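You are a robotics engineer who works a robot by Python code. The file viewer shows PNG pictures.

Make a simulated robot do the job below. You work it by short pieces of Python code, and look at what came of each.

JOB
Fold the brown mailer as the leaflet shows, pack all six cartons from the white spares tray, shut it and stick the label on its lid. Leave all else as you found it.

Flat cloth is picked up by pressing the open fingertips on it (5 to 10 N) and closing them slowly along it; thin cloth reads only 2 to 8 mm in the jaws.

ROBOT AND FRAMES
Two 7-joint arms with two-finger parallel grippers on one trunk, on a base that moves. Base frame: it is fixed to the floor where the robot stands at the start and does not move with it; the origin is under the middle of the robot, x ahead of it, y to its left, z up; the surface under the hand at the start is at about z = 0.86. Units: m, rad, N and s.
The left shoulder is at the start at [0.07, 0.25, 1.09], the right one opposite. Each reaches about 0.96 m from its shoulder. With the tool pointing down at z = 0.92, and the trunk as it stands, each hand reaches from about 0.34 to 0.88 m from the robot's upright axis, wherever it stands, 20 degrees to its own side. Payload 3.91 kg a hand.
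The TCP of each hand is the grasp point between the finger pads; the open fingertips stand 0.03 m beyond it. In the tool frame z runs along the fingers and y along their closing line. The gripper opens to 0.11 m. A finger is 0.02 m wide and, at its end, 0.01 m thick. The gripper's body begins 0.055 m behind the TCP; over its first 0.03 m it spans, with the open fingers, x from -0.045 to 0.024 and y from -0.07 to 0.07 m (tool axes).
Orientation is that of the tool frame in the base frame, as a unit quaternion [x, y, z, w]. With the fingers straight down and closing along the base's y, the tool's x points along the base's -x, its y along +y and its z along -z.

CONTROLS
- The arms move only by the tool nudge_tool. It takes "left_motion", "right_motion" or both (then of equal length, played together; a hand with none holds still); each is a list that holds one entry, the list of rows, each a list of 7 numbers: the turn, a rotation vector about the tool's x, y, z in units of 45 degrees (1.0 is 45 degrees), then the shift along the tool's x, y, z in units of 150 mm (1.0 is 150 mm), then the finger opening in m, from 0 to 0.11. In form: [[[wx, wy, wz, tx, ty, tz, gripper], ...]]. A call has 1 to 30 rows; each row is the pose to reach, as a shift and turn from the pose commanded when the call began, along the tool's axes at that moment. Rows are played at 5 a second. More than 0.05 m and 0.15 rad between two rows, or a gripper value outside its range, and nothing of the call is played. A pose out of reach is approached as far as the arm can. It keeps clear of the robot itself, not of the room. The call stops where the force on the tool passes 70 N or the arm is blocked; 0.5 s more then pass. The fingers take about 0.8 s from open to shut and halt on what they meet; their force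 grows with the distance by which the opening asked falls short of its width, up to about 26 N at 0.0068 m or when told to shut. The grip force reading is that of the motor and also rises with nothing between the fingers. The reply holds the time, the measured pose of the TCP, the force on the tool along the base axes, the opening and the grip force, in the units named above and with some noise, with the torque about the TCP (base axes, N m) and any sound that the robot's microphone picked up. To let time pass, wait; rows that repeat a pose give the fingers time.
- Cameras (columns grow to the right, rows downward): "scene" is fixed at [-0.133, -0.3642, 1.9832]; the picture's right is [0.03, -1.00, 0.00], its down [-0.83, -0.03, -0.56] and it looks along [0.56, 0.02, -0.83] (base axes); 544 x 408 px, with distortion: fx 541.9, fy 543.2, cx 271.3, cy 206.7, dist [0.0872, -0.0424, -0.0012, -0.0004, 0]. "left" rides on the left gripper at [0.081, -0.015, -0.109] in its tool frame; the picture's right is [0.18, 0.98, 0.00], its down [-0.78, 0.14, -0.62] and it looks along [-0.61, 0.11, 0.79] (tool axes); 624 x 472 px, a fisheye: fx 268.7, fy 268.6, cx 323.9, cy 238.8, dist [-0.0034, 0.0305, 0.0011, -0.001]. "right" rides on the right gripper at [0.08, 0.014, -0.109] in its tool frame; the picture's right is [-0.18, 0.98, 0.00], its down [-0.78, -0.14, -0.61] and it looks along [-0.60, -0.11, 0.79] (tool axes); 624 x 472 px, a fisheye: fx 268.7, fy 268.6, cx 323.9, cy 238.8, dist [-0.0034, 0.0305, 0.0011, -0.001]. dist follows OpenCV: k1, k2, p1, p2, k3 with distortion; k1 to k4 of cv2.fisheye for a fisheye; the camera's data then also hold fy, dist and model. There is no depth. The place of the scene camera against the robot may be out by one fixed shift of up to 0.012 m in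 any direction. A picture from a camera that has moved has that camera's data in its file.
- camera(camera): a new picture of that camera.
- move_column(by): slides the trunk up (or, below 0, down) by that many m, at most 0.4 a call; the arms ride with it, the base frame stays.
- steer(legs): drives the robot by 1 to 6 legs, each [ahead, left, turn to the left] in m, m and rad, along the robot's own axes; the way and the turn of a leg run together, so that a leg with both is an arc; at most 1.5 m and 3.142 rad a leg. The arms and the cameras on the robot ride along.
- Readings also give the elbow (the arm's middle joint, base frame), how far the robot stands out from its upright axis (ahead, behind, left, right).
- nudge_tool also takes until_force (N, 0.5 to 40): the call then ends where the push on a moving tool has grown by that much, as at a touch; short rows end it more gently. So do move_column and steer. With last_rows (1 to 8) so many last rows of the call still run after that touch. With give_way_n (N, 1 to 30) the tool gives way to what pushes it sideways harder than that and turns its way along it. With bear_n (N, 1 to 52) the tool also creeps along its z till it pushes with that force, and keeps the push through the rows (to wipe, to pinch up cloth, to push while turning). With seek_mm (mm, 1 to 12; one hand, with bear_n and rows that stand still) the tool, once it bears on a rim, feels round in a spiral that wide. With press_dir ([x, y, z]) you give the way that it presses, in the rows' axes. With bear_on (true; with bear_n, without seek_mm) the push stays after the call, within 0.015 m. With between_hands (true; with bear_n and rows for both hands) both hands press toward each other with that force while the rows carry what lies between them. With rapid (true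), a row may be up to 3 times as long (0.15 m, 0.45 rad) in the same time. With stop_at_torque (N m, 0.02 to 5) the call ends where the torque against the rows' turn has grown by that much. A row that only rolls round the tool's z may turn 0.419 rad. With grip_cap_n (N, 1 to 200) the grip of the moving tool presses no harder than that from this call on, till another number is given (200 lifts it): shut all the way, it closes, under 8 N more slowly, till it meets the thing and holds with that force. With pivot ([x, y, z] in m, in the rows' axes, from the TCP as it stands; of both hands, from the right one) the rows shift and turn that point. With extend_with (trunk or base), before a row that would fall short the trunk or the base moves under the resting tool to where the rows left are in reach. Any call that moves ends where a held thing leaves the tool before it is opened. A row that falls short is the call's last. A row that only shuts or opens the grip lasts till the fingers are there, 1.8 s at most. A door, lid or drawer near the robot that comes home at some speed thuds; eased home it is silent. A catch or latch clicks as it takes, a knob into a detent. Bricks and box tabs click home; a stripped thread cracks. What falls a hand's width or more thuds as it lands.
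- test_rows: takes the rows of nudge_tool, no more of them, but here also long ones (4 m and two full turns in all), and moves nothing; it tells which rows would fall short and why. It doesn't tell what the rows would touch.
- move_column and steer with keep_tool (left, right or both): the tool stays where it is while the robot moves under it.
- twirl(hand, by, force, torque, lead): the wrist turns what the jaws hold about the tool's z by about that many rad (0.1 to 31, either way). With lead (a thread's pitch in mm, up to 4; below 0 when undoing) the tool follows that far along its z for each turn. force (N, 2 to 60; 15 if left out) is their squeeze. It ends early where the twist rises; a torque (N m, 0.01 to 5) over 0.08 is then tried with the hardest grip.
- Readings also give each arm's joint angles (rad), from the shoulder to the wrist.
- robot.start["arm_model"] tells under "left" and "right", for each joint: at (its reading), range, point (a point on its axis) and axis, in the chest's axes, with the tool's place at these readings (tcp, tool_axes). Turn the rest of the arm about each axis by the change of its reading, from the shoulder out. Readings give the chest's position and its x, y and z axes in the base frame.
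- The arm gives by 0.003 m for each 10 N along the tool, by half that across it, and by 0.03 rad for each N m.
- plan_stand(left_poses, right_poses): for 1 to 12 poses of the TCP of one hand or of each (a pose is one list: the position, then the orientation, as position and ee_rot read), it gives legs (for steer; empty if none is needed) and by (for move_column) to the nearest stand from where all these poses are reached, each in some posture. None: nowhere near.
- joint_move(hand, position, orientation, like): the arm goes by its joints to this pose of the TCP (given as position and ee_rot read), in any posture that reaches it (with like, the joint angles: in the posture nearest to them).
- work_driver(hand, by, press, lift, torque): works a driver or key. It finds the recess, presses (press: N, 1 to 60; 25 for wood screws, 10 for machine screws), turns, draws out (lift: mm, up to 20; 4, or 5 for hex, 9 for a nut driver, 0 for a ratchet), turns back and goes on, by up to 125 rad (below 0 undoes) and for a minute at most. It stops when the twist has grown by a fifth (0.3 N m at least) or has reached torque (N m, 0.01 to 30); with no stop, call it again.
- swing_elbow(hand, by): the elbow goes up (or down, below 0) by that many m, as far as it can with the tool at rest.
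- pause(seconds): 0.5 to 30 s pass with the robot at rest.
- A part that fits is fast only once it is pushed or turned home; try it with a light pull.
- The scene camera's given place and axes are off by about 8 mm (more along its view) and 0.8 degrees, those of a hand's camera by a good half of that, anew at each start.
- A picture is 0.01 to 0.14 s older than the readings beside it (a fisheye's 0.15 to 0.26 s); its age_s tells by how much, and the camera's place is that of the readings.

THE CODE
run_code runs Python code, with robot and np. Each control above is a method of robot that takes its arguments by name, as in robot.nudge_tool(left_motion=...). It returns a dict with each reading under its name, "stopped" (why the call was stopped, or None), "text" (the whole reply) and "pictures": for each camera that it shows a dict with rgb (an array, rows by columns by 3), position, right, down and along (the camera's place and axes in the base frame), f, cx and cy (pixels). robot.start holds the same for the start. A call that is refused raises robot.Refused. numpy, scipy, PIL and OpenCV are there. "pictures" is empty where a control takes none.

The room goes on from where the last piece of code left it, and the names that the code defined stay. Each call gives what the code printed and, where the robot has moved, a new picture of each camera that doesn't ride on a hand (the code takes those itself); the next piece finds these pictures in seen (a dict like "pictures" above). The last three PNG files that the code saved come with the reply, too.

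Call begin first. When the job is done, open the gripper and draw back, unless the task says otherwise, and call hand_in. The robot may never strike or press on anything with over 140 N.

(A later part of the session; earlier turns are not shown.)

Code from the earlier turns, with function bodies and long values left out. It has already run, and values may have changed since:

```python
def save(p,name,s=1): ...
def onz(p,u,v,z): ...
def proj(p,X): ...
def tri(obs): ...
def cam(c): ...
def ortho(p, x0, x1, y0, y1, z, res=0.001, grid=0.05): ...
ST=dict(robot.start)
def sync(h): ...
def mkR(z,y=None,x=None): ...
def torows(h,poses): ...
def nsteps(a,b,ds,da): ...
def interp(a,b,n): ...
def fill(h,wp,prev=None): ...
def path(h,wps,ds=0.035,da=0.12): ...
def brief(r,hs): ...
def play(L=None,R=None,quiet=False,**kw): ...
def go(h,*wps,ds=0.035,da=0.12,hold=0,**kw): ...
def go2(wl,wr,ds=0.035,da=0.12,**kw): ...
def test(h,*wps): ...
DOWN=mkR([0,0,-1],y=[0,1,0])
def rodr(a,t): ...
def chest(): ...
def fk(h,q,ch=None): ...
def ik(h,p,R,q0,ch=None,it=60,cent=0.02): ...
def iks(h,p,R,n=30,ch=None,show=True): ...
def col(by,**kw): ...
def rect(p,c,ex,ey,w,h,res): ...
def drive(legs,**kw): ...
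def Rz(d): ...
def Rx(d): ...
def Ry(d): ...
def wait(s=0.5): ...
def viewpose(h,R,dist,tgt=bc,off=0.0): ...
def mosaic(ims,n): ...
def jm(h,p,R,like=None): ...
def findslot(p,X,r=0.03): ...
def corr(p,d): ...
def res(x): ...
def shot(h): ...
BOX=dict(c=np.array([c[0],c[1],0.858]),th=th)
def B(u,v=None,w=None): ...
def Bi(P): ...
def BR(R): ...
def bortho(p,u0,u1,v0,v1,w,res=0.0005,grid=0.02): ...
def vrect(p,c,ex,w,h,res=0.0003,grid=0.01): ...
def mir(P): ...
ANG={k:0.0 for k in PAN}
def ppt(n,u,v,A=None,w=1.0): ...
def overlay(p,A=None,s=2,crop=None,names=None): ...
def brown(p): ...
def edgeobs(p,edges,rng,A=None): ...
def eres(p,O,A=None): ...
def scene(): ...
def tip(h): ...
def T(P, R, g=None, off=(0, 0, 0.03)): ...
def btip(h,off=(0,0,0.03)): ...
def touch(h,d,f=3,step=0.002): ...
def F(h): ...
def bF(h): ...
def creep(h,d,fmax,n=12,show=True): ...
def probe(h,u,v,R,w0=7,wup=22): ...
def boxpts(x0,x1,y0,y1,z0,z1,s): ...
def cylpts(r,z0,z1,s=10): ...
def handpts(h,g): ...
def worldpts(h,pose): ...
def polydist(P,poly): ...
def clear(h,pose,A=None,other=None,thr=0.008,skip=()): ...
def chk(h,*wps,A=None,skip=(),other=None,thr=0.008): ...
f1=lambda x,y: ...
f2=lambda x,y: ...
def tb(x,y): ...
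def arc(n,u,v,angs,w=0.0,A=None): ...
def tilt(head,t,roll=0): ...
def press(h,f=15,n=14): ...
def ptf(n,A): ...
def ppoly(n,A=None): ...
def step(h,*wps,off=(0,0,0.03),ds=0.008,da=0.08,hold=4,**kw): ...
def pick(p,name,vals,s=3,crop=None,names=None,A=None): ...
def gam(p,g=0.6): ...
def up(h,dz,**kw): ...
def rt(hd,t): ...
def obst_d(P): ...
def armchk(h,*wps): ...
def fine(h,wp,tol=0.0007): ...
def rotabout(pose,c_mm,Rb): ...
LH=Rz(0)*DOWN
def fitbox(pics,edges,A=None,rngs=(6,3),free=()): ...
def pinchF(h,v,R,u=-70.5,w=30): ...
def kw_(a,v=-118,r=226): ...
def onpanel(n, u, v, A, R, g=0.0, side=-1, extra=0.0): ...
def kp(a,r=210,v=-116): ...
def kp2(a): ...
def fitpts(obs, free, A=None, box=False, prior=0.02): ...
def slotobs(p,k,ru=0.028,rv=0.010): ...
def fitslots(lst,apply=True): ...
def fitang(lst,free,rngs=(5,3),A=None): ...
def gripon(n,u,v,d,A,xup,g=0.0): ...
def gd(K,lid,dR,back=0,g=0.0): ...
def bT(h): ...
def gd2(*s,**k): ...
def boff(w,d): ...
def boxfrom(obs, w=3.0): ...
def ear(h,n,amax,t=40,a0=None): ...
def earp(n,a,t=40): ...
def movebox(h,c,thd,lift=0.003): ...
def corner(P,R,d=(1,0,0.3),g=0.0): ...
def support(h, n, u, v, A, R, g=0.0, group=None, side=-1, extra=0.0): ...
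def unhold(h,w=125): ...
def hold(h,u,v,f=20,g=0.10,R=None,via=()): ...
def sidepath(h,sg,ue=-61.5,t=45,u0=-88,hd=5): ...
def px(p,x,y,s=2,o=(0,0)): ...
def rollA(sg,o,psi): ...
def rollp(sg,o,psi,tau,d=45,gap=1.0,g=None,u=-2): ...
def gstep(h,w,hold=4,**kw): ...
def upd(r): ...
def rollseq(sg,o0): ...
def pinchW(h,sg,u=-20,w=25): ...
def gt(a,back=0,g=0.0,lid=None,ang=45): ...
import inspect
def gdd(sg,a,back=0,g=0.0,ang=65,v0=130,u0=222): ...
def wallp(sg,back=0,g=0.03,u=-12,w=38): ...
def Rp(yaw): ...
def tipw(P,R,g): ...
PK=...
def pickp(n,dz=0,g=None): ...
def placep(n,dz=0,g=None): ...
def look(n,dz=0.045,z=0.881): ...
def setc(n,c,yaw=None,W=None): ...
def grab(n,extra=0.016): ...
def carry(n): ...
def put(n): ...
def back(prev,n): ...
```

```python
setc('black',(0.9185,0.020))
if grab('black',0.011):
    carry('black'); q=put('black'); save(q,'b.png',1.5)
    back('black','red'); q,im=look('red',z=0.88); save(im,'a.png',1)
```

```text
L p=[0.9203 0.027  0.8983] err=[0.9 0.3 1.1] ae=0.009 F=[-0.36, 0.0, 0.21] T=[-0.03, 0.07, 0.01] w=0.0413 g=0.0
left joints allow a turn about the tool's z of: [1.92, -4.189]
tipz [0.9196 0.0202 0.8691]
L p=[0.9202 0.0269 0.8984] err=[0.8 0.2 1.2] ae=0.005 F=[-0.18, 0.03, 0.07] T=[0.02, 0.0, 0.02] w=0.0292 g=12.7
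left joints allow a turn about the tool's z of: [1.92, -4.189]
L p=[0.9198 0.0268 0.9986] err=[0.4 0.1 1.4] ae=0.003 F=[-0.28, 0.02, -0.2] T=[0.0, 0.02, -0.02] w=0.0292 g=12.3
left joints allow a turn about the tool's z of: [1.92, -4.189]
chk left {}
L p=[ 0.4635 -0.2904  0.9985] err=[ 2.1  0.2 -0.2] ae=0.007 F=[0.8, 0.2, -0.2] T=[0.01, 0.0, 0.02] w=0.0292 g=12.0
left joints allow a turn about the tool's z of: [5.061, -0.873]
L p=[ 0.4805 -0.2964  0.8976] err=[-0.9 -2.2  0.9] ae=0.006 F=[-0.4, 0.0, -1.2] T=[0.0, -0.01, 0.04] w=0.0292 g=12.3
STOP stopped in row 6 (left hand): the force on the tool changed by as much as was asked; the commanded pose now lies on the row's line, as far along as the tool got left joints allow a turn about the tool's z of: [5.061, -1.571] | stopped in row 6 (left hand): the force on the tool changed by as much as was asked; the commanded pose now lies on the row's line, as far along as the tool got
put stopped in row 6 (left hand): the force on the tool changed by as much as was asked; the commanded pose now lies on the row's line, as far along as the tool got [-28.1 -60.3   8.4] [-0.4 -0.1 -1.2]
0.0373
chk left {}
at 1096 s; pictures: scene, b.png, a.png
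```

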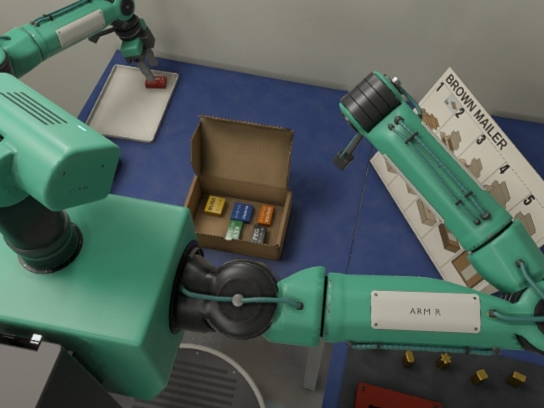

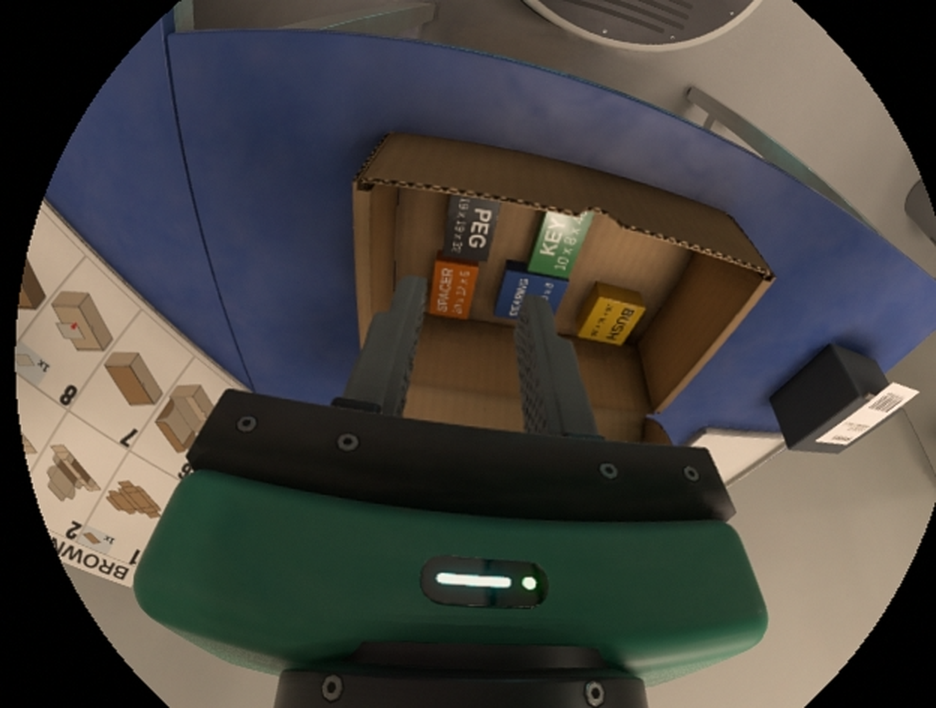

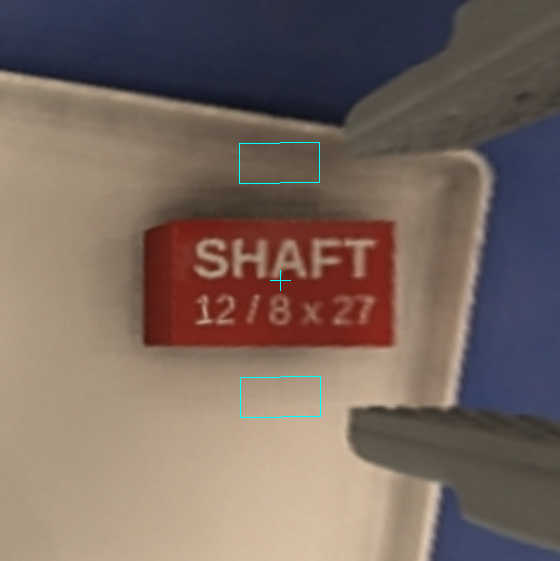

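```python
setc('red',(0.974,0.0145))
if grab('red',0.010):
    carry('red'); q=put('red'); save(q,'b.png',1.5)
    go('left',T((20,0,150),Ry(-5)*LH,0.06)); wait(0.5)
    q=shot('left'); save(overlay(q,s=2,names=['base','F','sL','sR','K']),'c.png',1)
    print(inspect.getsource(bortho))
```

```text
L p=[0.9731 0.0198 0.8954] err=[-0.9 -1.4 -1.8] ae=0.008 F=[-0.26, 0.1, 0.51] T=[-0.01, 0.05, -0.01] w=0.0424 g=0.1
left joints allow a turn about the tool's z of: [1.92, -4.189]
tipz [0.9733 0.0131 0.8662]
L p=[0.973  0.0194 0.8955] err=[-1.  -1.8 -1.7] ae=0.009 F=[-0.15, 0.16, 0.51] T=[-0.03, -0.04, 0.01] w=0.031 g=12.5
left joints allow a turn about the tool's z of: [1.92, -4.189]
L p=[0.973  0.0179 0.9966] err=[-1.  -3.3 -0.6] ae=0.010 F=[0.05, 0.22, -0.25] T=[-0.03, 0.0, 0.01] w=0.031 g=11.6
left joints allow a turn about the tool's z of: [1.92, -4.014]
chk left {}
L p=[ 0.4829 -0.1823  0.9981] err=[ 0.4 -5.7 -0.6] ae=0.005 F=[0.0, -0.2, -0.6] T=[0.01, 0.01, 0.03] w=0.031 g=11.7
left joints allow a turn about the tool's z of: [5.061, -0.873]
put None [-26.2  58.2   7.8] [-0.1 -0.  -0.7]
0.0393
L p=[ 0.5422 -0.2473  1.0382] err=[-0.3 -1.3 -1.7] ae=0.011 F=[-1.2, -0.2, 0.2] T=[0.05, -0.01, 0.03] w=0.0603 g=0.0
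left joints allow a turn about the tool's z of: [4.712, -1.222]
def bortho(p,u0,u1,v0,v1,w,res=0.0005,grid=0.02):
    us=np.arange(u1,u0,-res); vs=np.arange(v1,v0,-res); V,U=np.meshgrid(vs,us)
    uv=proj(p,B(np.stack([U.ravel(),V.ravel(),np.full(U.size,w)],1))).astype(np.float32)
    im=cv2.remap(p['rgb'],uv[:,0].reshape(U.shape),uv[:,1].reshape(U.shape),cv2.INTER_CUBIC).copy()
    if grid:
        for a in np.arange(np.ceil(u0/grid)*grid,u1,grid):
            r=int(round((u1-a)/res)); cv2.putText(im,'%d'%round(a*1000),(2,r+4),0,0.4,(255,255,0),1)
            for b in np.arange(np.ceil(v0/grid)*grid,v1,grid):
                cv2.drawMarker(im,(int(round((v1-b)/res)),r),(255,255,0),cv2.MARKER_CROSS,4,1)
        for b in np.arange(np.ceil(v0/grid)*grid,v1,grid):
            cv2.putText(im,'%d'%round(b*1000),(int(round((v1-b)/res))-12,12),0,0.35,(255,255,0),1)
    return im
at 1122 s; pictures: scene, b.png, c.png
```

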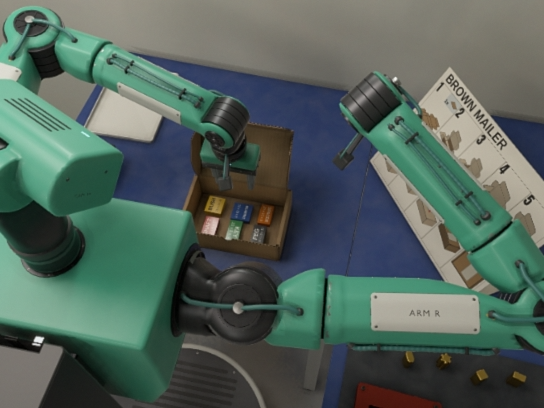

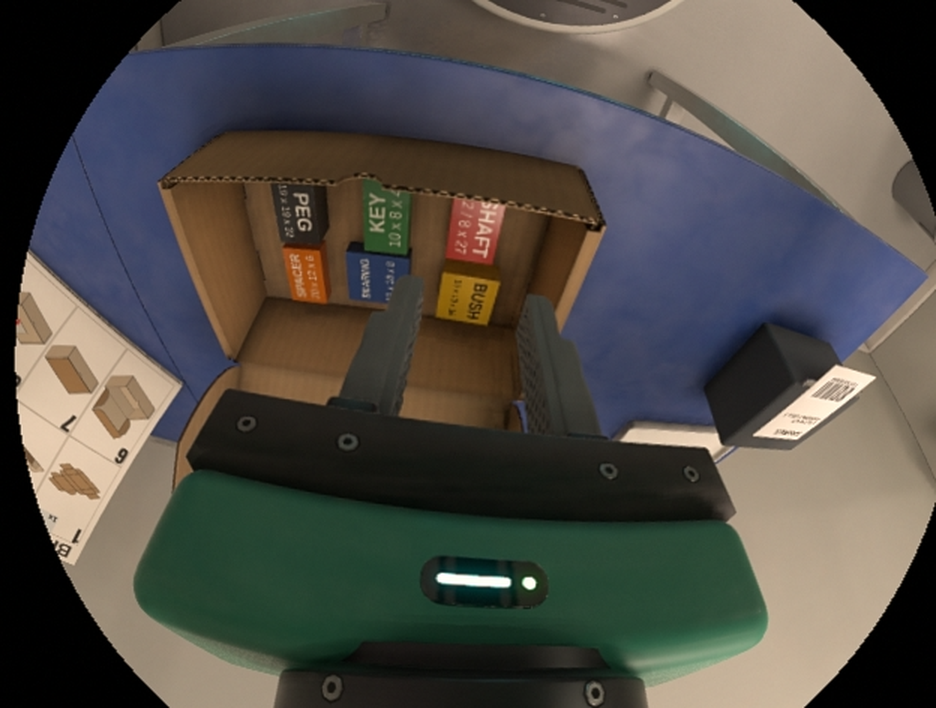

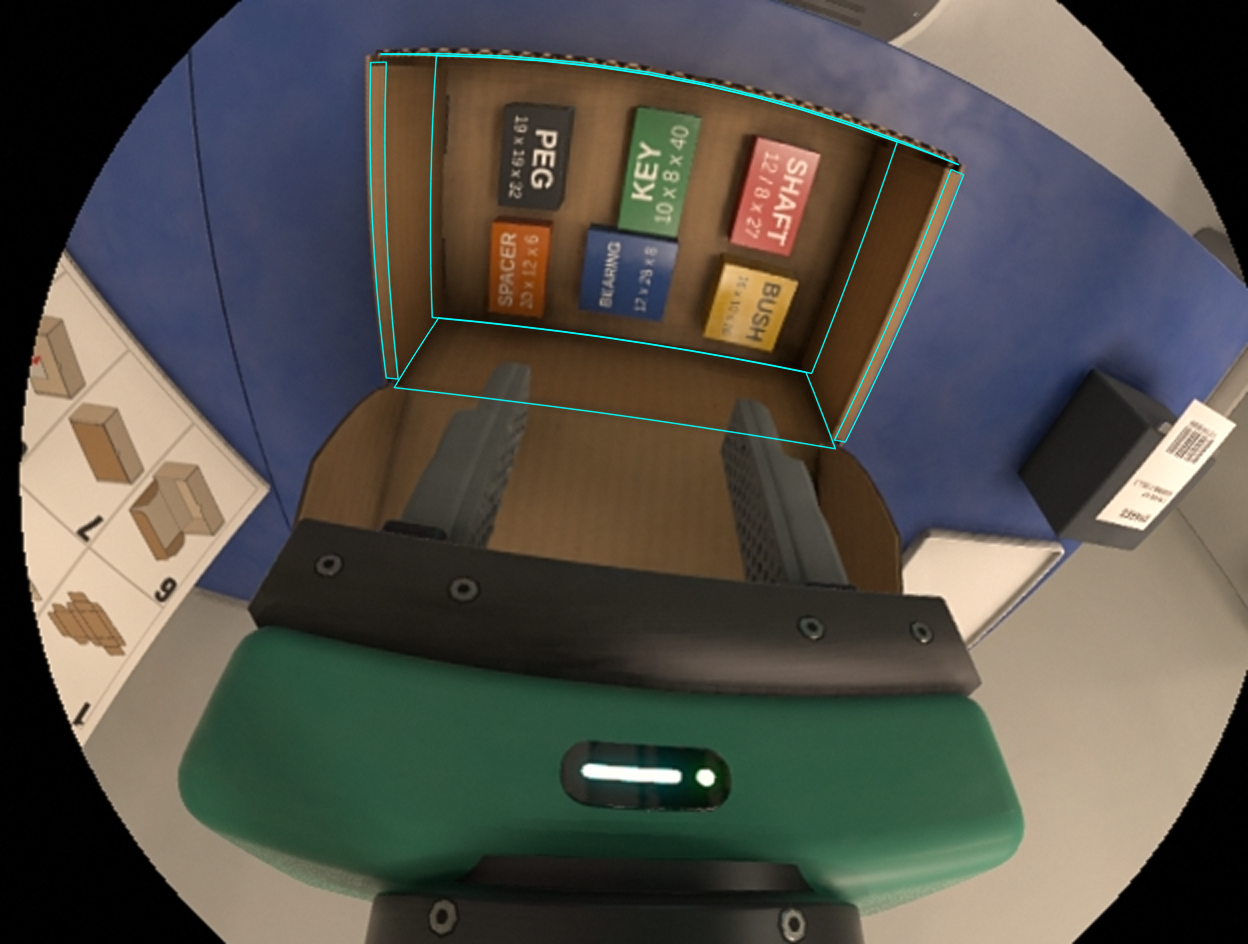

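```python
W=[T((-10,0,190),Ry(-10)*LH,0.0),(np.array([0.66,0.02,1.14]),Rz(-10)*Ry(-15)*DOWN,0.0)]
chk('left',*W,thr=0.02); go('left',*W,grip_cap_n=200)
r=drive([[-0.16,-0.04,0.0]]); print(r['stopped'])
p=scene(); save(overlay(p,s=3,crop=(60,60,420,330)),'a.png',1)
```

```text
chk left {}
L p=[0.6611 0.0189 1.14  ] err=[ 1.1 -1.1  0. ] ae=0.006 F=[0.3, -0.7, 0.4] T=[0.03, -0.01, 0.02] w=0.0 g=20.2
left joints allow a turn about the tool's z of: [4.363, -1.571]
L p=[0.4954 0.008  1.1385] err=[0. 0. 0.] ae=0.000 F=[0.6, -0.6, -0.5] T=[-0.01, 0.04, -0.01] w=0.0 g=20.2
R p=[ 0.3632 -0.5456  1.222 ] err=[0. 0. 0.] ae=0.000 F=[0.6, -1.1, -0.4] T=[-0.01, -0.01, 0.01] w=0.0299 g=0.0
[-0.0208, -0.0583, -0.175] [-0.012, -0.0557, 1.2438]
None
at 1127 s; pictures: scene, a.png
```

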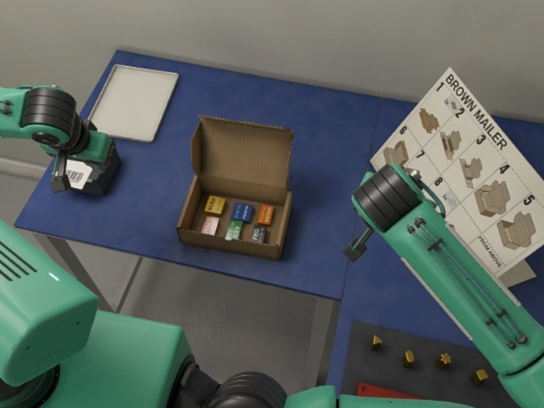

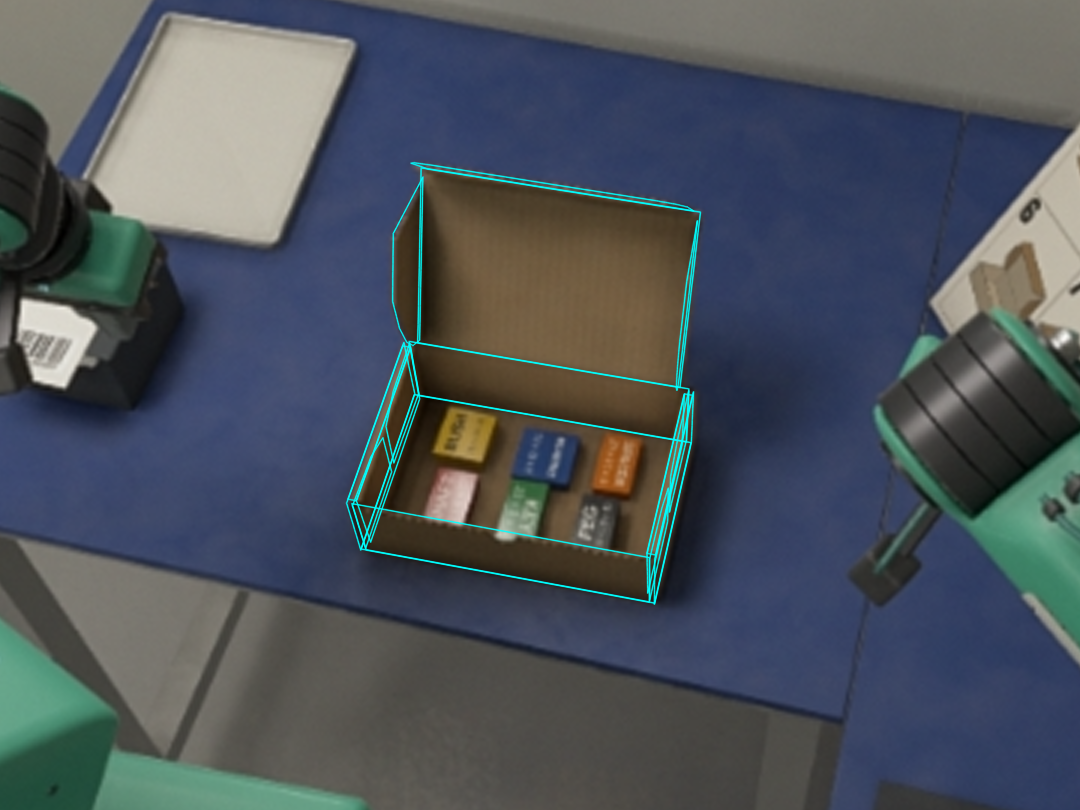

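```python
ANG['F']=88.5
def lidp(phi,s,vc=50,gap=0.0,g=0.0,t=None):
    A={**ANG,'lid':phi}
    if t is not None: A['tuck']=t
    Rm,tt=ptf('lid',A); a=Rm[:,0]; n=-Rm[:,2]
    k=np.clip((phi+25)/85,0,1)
    z=np.array([0,-0.87,0])-a*(0.42-0.35*k)-n*(0.18+0.42*k)
    P=ppt('lid',146.5+s,vc,A,-gap)*1000
    return T(P,mkR(z,x=n),g,off=(-0.01,0,0.03)),A
def fwp(back=0,g=0.03,v=-62,w=52,lean=45):
    z=np.array([0,np.sin(np.radians(lean)),-np.cos(np.radians(lean))])
    return T(np.array([-75.8,v,w])-back*z,mkR(z,x=[0,-1,-1]),g)
def tuckp(phi,t,d=42,gap=0,v=-25,lean=42):
    A={**ANG,'lid':phi,'tuck':t}
    return T(ppt('tuck',293+d,v,A,-gap)*1000,Ry(-lean)*LH,0.0,off=(-0.01,0,0.03)),A
q=ST['left_joint angles']
wh=fwp(0,0.0)
for phi in (-32,-25,0,20,35,45,60):
    w,A=lidp(phi,118,gap=0); q,e,J=ik('left',w[0],w[1],q)
    print(phi,q.round(2),round(e,4),clear('left',w,A,other=wh,skip=('fp-lid','fm-lid')),clear('right',wh,A,other=w,skip=('fp-F','fm-F')))
for phi,t in ((60,65),(60,85),(61,105),(70,104)):
    w,A=lidp(phi,55,t=t); w2,_=tuckp(phi,t); q,e,J=ik('left',w[0],w[1],q)
    print(phi,t,q.round(2),round(e,4),clear('left',w,A,other=w2,skip=('fp-lid','fm-lid')),clear('right',w2,A,other=w,skip=('fp-tuck','fm-tuck')),(ppt('tuck',359.5,0,A,0)*1000).round(1))
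test('right',fwp(120),fwp(0),fwp(100),tuckp(60,65,gap=30)[0],tuckp(61,105)[0],tuckp(70,104)[0])
test('left',lidp(-25,118,150,40)[0],lidp(-25,118,50,20)[0],*[lidp(a,118)[0] for a in (-25,0,30,60)],lidp(60,55)[0],lidp(80,55)[0])
```

```text
-32 [ 1.45  0.07 -2.04  0.47  0.12  1.54  0.37] 0.0002 {'fp-tuck': np.float64(6.1)} {'fm-sR': np.float64(8.0), 'fm-iR': np.float64(8.0)}
-25 [ 1.46  0.19 -1.84  0.71 -0.12  1.37  0.35] 0.0001 {'fp-tuck': np.float64(6.1)} {'fm-sR': np.float64(8.0), 'fm-iR': np.float64(8.0)}
0 [ 1.44  0.38 -1.69  1.1  -0.3   1.15  0.07] 0.0 {} {'fm-sR': np.float64(8.0), 'fm-iR': np.float64(8.0)}
20 [ 1.39  0.46 -1.59  1.31 -0.47  1.04 -0.14] 0.0 {} {'fm-sR': np.float64(8.0), 'fm-iR': np.float64(8.0), 'body-dR': np.float64(7.7)}
35 [ 1.35  0.51 -1.54  1.44 -0.62  0.98 -0.29] 0.0 {} {'fm-sR': np.float64(8.0), 'fm-iR': np.float64(8.0), 'body-dR': np.float64(-0.5)}
45 [ 1.31  0.53 -1.5   1.52 -0.74  0.95 -0.38] 0.0 {} {'fm-sR': np.float64(8.0), 'fm-iR': np.float64(8.0), 'fm-dR': np.float64(7.6), 'body-tuck': np.float64(7.1), 'body-dR': np.float64(-0.7)}
60 [ 1.28  0.56 -1.49  1.62 -0.91  0.89 -0.5 ] 0.0 {} {'fm-sR': np.float64(8.0), 'fm-iR': np.float64(8.0), 'fm-dR': np.float64(2.7), 'body-lid': np.float64(-0.4), 'body-tuck': np.float64(-1.3), 'body-dR': np.float64(-1.5)}
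60 65 [ 1.22  0.46 -1.44  1.39 -0.9   1.   -0.63] 0.0 {} {} [-103.8    0.   116.1]
60 85 [ 1.21  0.46 -1.41  1.39 -0.92  1.01 -0.62] 0.0 {} {} [-88.4   0.   98.9]
61 105 [ 1.19  0.47 -1.39  1.4  -0.95  1.01 -0.62] 0.0 {} {} [-68.3   0.   85.4]
70 104 [ 1.17  0.5  -1.39  1.49 -1.07  0.91 -0.65] 0.0 {} {'fp-F': np.float64(2.1), 'fm-F': np.float64(2.1)} [-69.6   0.   62.7]
every row is in reach
left hand would fall short: row 4, 5 (row 4: joint 5, 7 at its end (1 is at the shoulder); short by 0.003 m and 0.227 rad; another posture of the arm reaches the last pose; with extend_with the robot looks for a place from which the rows are in reach)
at 1127 s; pictures: scene
```

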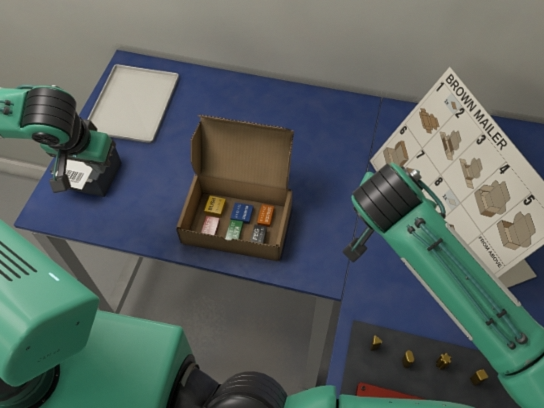

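```python
def lidp(phi,s,vc=50,gap=0.0,g=0.0,t=None):
    A={**ANG,'lid':phi}
    if t is not None: A['tuck']=t
    Rm,tt=ptf('lid',A); a=Rm[:,0]; n=-Rm[:,2]
    k=np.clip((phi+25)/85,0,1)
    z=np.array([0,-0.85,0])-a*(0.5-0.4*k)-n*(0.18+0.5*k)
    P=ppt('lid',146.5+s,vc,A,-gap)*1000
    return T(P,mkR(z,x=-n),g,off=(0.01,0,0.03)),A
def fwp(back=0,g=0.03,v=-62,w=56.5,lean=55):
    z=np.array([0,np.sin(np.radians(lean)),-np.cos(np.radians(lean))])
    return T(np.array([-75.8,v,w])-back*z,mkR(z,x=[0,-1,-1]),g)
q=ST['left_joint angles']
wh=fwp(0,0.0)
for phi in (-32,-25,0,20,35,45,60):
    w,A=lidp(phi,110,gap=0); q,e,J=ik('left',w[0],w[1],q)
    print(phi,q.round(2),round(e,4),clear('left',w,A,other=wh,skip=('fp-lid','fm-lid')),clear('right',wh,A,other=w,skip=('fp-F','fm-F')))
for phi,t in ((60,65),(60,85),(61,105),(70,104)):
    w,A=lidp(phi,55,t=t); w2,_=tuckp(phi,t); q,e,J=ik('left',w[0],w[1],q)
    print(phi,t,q.round(2),round(e,4),clear('left',w,A,other=w2,skip=('fp-lid','fm-lid')),clear('right',w2,A,other=w,skip=('fp-tuck','fm-tuck')))
test('right',fwp(120),fwp(0),fwp(100),tuckp(60,65,gap=30)[0],tuckp(61,105)[0],tuckp(70,104)[0]); armchk('right',fwp(120),fwp(0))
test('left',lidp(-25,110,150,25)[0],lidp(-25,110,50,20)[0],*[lidp(a,110)[0] for a in (-25,0,30,60)],lidp(60,55)[0],lidp(80,55)[0])
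chk('left',lidp(-25,110,150,25)[0],lidp(-25,110,50,20)[0],thr=0.015)
```

```text
-32 [ 1.27  0.04 -1.12  0.42  2.3  -1.66  0.58] 0.0002 {} {'fp-eFR': np.float64(6.8), 'fp-oR': np.float64(6.5), 'fp-sR': np.float64(4.3), 'fp-iR': np.float64(4.3), 'fm-eFR': np.float64(6.8), 'fm-oR': np.float64(6.5), 'fm-sR': np.float64(2.8), 'fm-iR': np.float64(2.8)}
-25 [ 1.2   0.13 -0.98  0.69  2.13 -1.57  0.63] 0.0001 {} {'fp-eFR': np.float64(6.8), 'fp-oR': np.float64(6.5), 'fp-sR': np.float64(4.3), 'fp-iR': np.float64(4.3), 'fm-eFR': np.float64(6.8), 'fm-oR': np.float64(6.5), 'fm-sR': np.float64(2.8), 'fm-iR': np.float64(2.8)}
0 [ 1.07  0.25 -0.89  1.07  2.03 -1.45  0.44] 0.0 {} {'fp-eFR': np.float64(6.8), 'fp-oR': np.float64(6.5), 'fp-sR': np.float64(4.3), 'fp-iR': np.float64(4.3), 'fm-eFR': np.float64(6.8), 'fm-oR': np.float64(6.5), 'fm-sR': np.float64(2.8), 'fm-iR': np.float64(2.8)}
20 [ 1.    0.3  -0.86  1.28  1.95 -1.41  0.21] 0.0 {} {'fp-eFR': np.float64(6.8), 'fp-oR': np.float64(6.5), 'fp-sR': np.float64(4.3), 'fp-iR': np.float64(4.3), 'fm-eFR': np.float64(6.8), 'fm-oR': np.float64(6.5), 'fm-sR': np.float64(2.8), 'fm-iR': np.float64(2.8)}
35 [ 0.96  0.34 -0.87  1.41  1.89 -1.38  0.03] 0.0 {} {'fp-eFR': np.float64(6.8), 'fp-oR': np.float64(6.5), 'fp-sR': np.float64(4.3), 'fp-iR': np.float64(4.3), 'fm-eFR': np.float64(6.8), 'fm-oR': np.float64(6.5), 'fm-sR': np.float64(2.8), 'fm-iR': np.float64(2.8), 'body-dR': np.float64(3.8)}
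45 [ 0.95  0.37 -0.9   1.48  1.84 -1.35 -0.09] 0.0 {} {'fp-eFR': np.float64(6.8), 'fp-oR': np.float64(6.5), 'fp-sR': np.float64(4.3), 'fp-iR': np.float64(4.3), 'fm-eFR': np.float64(6.8), 'fm-oR': np.float64(6.5), 'fm-sR': np.float64(2.8), 'fm-iR': np.float64(2.8), 'body-dR': np.float64(4.5)}
60 [ 0.93  0.41 -0.94  1.59  1.75 -1.3  -0.27] 0.0 {} {'fp-eFR': np.float64(6.8), 'fp-oR': np.float64(6.5), 'fp-sR': np.float64(4.3), 'fp-iR': np.float64(4.3), 'fm-eFR': np.float64(6.8), 'fm-oR': np.float64(6.5), 'fm-sR': np.float64(2.8), 'fm-iR': np.float64(2.8), 'fm-dR': np.float64(2.6), 'body-tuck': np.float64(3.5), 'body-dR': np.float64(6.8)}
60 65 [ 0.96  0.34 -0.96  1.39  1.77 -1.32 -0.42] 0.0 {} {}
60 85 [ 0.96  0.35 -0.97  1.39  1.78 -1.31 -0.42] 0.0 {} {}
61 105 [ 0.96  0.35 -0.97  1.4   1.77 -1.3  -0.42] 0.0 {} {}
70 104 [ 0.94  0.39 -0.99  1.5   1.68 -1.21 -0.47] 0.0 {} {'fp-F': np.float64(2.1), 'fm-F': np.float64(2.1)}
right hand would fall short: row 4 (row 4: joint 4 at its end (1 is at the shoulder); short by 0.038 m and 0.401 rad; another posture of the arm reaches the last pose; with extend_with the robot looks for a place from which the rows are in reach)
arm right {'pegs': 0.078} [ 0.71  1.04 -1.05  1.93  1.95 -0.88 -1.13]
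every row is in reach
chk left {}
at 1127 s; pictures: scene
```

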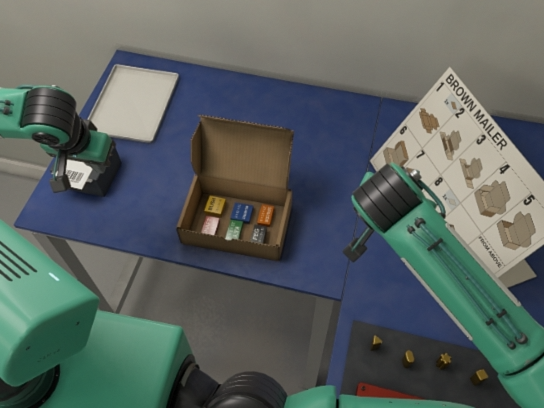

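```python
sync('right'); W=[boff(fwp(40),(0,0,110)),boff(fwp(0),(0,0,45))]
chk('right',*W,thr=0.015); armchk('right',*W); test('right',*W)
go('right',*W); fine('right',W[-1]); wait(0.5); print(ST['right_elbow'])
q=shot('right'); save(overlay(q,s=2,names=['F','sR','oR','lid','tuck','dR','dL']),'b.png',1)
```

```text
chk right {}
arm right {} [ 0.78  1.07 -1.03  1.98  1.96 -0.91 -1.04]
every row is in reach
R p=[ 0.4373 -0.3145  0.9765] err=[ 1.6  0.6 -2.2] ae=0.005 F=[0.4, 0.5, 0.0] T=[0.0, 0.03, 0.0] w=0.0299 g=0.1
right joints allow a turn about the tool's z of: [4.712, -1.92]
[0.1284, -0.694, 1.1985]
at 1135 s; pictures: scene, b.png
```

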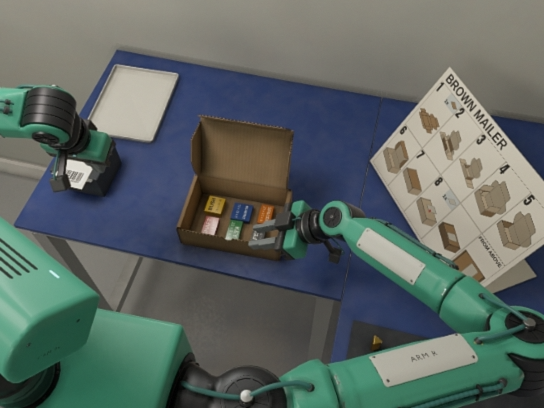

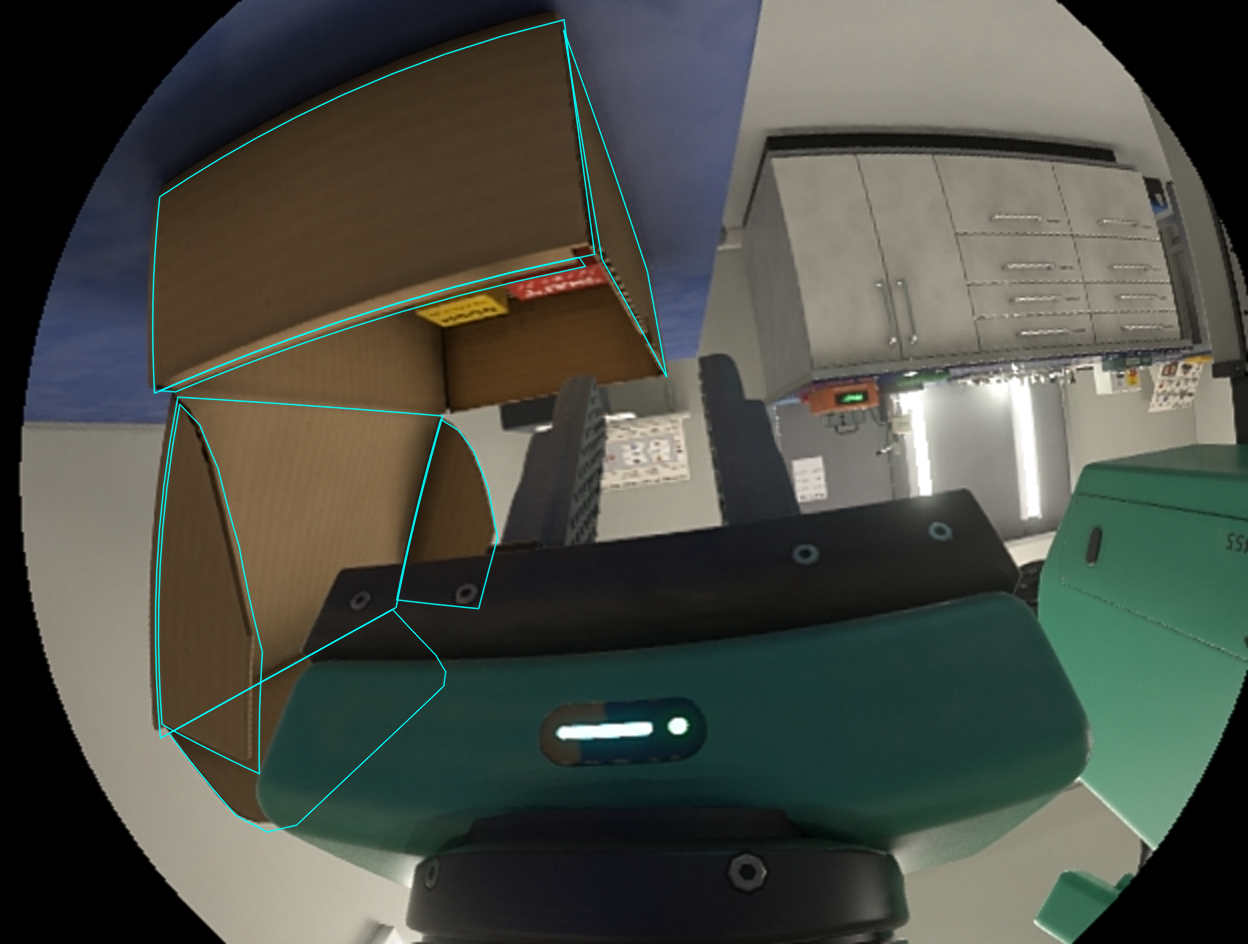

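```python
BOX['c']=BOX['c']*[1,1,0]+[0,0,0.858]
fine('right',boff(fwp(0),(0,0,25)))
r=go('right',fwp(0),ds=0.005,hold=2,until_force=4); 
go('right',(None,None,0.012),hold=2,quiet=True); go('right',(None,None,0.0),hold=5)
sync('left'); W=[lidp(-25,110,170,25)[0],lidp(-25,110,50,20)[0]]
chk('left',*W,thr=0.015)
go('left',*W,ds=0.03,da=0.1); fine('left',W[-1]); wait(0.5)
q=shot('left'); save(overlay(q,s=2,names=['F','sL','oL','lid','tuck','dR','dL','K']),'b.png',1)
```

```text
R p=[ 0.4372 -0.3151  0.9339] err=[1.5 0.  2.2] ae=0.012 F=[-0.06, 0.43, 0.21] T=[-0.02, 0.01, -0.01] w=0.0299 g=0.0
right joints allow a turn about the tool's z of: [4.712, -1.745]
R p=[ 0.4369 -0.3152  0.9339] err=[ 1.2 -0.1  2.2] ae=0.007 F=[0.03, 0.1, 0.2] T=[-0.18, -0.08, -0.09] w=0.0028 g=25.5
right joints allow a turn about the tool's z of: [4.712, -1.745]
chk left {}
L p=[ 0.7013 -0.1997  1.0267] err=[-0.4 -0.6  1.4] ae=0.004 F=[-0.1, 0.0, 0.6] T=[-0.02, -0.01, -0.03] w=0.0 g=20.5
left joints allow a turn about the tool's z of: [3.491, -2.618]
at 1148 s; pictures: scene, b.png
```

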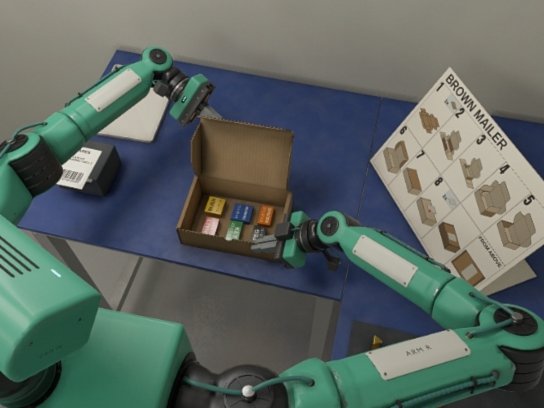

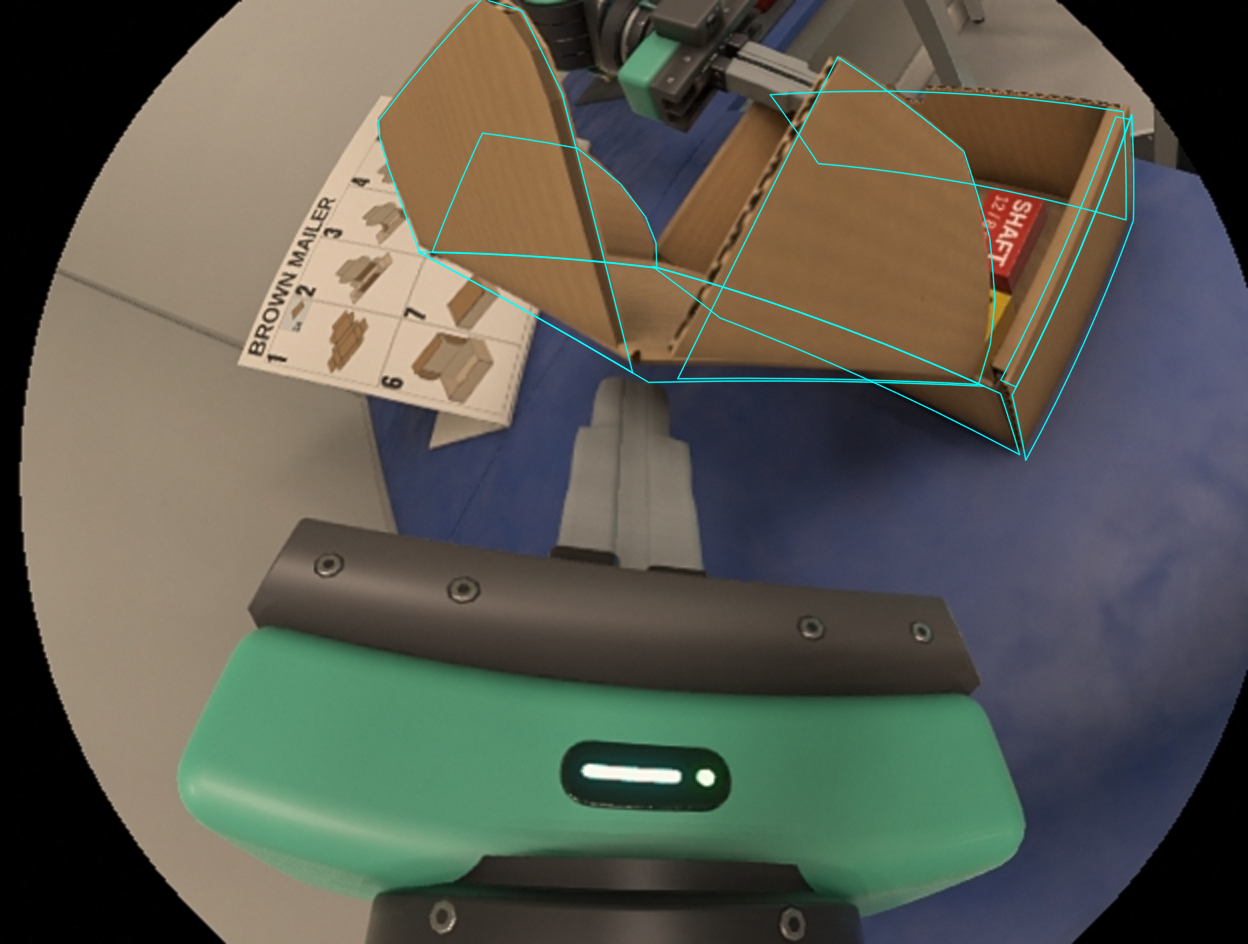

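```python
for phi in (-20,-5,10,20,30):
    r=step('left',*[lidp(a,110)[0] for a in (phi-5,phi)],off=(0.01,0,0.03),ds=0.008,hold=2)
    if r.get('bad') or np.linalg.norm(F('left'))>6: break
A={**ANG,'lid':phi}
q=shot('left'); save(overlay(q,A,s=1.5,names=['F','sL','oL','lid','tuck','dL']),'b.png',1)
q=shot('right'); save(overlay(q,A,s=1.5,names=['F','sR','oR','lid','tuck','dR']),'c.png',1)
p=scene(); save(overlay(p,A,s=4,crop=(150,90,340,280),names=['F','sR','sL','lid','tuck']),'a.png',1)
```

```text
l [118.5  51.2 174.2] [ 0.1 -0.2 -0.1] | other [-74.3 -62.3  57.5] [-1.   0.1  0.3] 
l [ 91.4  53.8 181.9] [ 0.8 -0.   0.2] | other [-74.5 -62.2  57.4] [-1.5  0.2  0.6] 
l [ 63.6  50.5 182.6] [ 1.  -0.1  0. ] | other [-74.1 -62.3  57.4] [-1.9 -0.1  0.8] 
l [ 45.   51.6 179.4] [1.2 0.2 0.6] | other [-74.3 -62.2  57.4] [-1.  -0.   0.4] 
l [ 27.7  50.9 171.9] [1.7 0.2 0.7] | other [-74.5 -62.3  57.4] [-2.4 -0.3  1. ]
at 1157 s; pictures: scene, b.png, c.png, a.png
```

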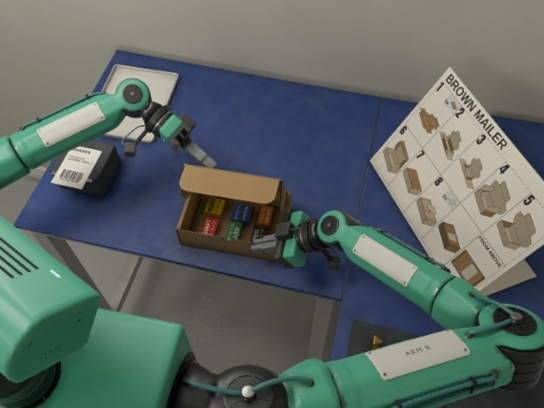

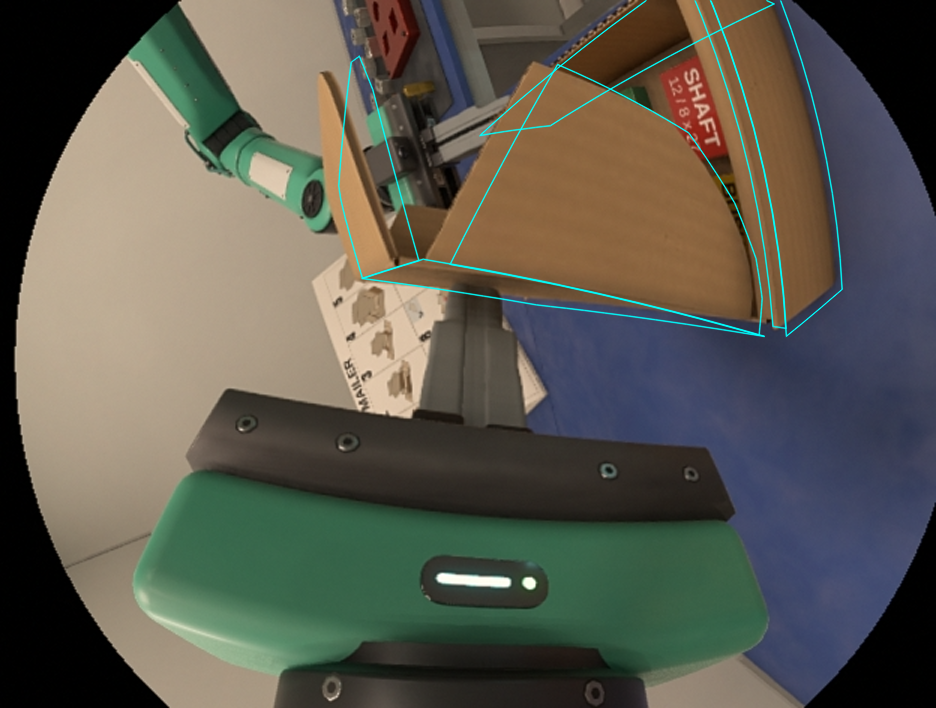

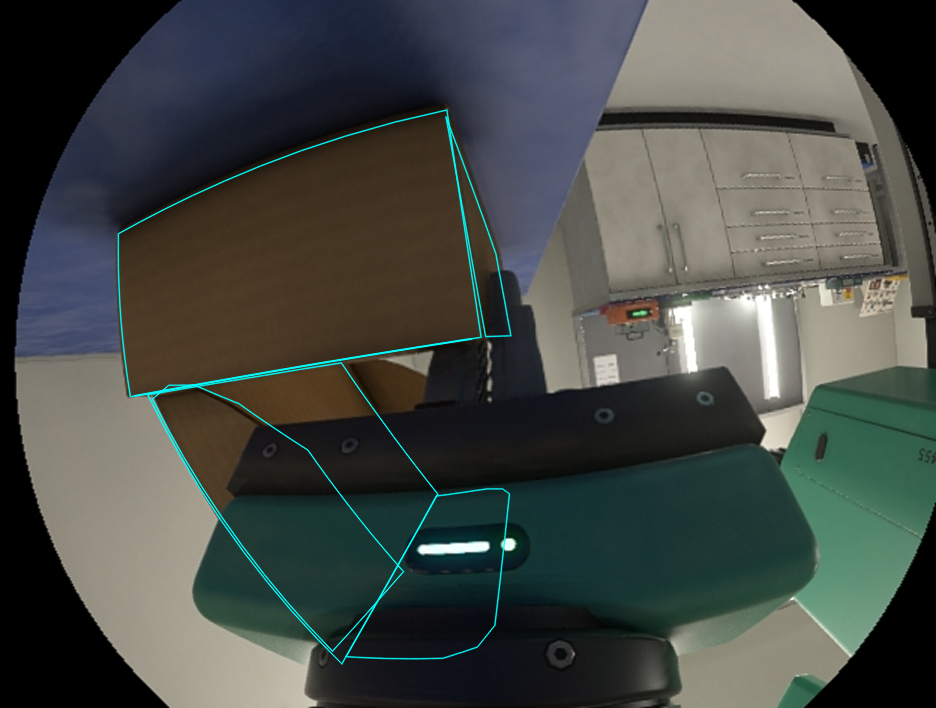

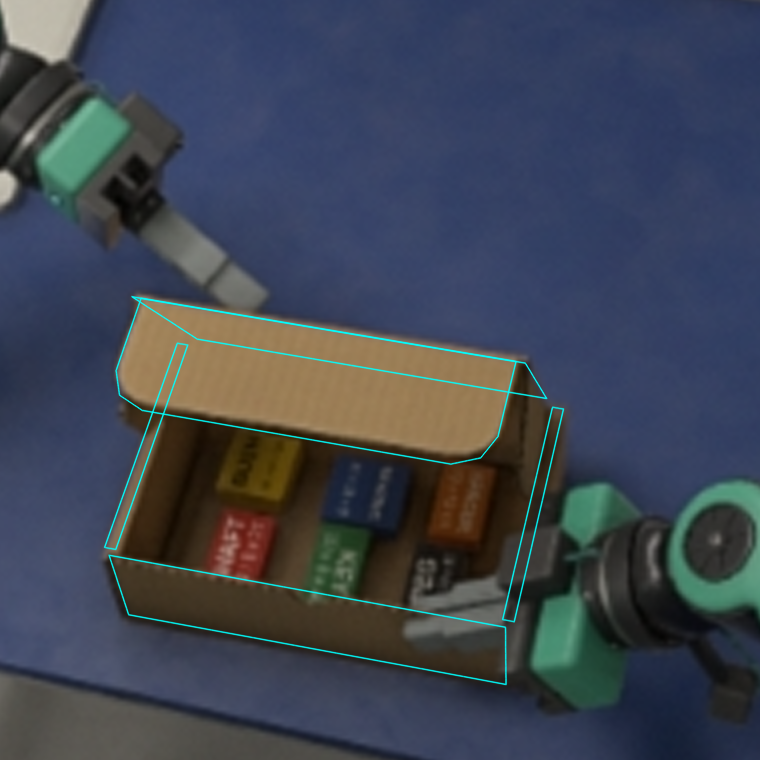

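```python
for phi in (37,44):
    r=step('left',*[lidp(a,110)[0] for a in (phi-3,phi)],off=(0.01,0,0.03),ds=0.008,hold=2)
    if r.get('bad') or np.linalg.norm(F('left'))>6: raise Exception('force')
A={**ANG,'lid':phi}
p=scene(); a1=overlay(p,A,s=4,crop=(150,110,340,300),names=['F','sR','sL','lid','tuck'])
go('right',(None,None,0.018),hold=4,quiet=True); sync('right')
W=[boff(fwp(0,0.018),(0,-5,6)),boff(fwp(45,0.018),(0,-5,6)),boff(fwp(90,0.018),(-10,-20,0))]
chk('right',*W,A=A)
go('right',*W,ds=0.012); print(bF('left'))
p=scene(); a2=overlay(p,A,s=4,crop=(150,110,340,300),names=['F','sR','sL','lid','tuck']); save(np.hstack([a1,a2]),'a.png',1)
q=shot('right'); save(overlay(q,A,s=2,names=['F','sR','oR','lid','tuck','dR']),'c.png',1)
```

```text
l [ 14.9  51.2 163.6] [1.7 0.  1.3] | other [-74.5 -62.3  57.4] [-2.3 -0.1  0.5] 
l [  4.5  51.6 156. ] [1.5 0.1 1.4] | other [-74.5 -62.2  57.4] [-2.6 -0.3  0.1] 
chk right {'fp-F': (6.9, 0), 'fm-F': (7.6, 0), 'fm-sR': (4.9, 0), 'fm-iR': (4.9, 0)}
R p=[ 0.4091 -0.4052  0.9838] err=[-0.4  0.5  0.5] ae=0.005 F=[-0.5, 0.5, -0.5] T=[-0.01, 0.03, 0.0] w=0.0175 g=0.2
right joints allow a turn about the tool's z of: [4.712, -1.571]
[0.7 0.3 1.6]
at 1163 s; pictures: scene, a.png, c.png
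```

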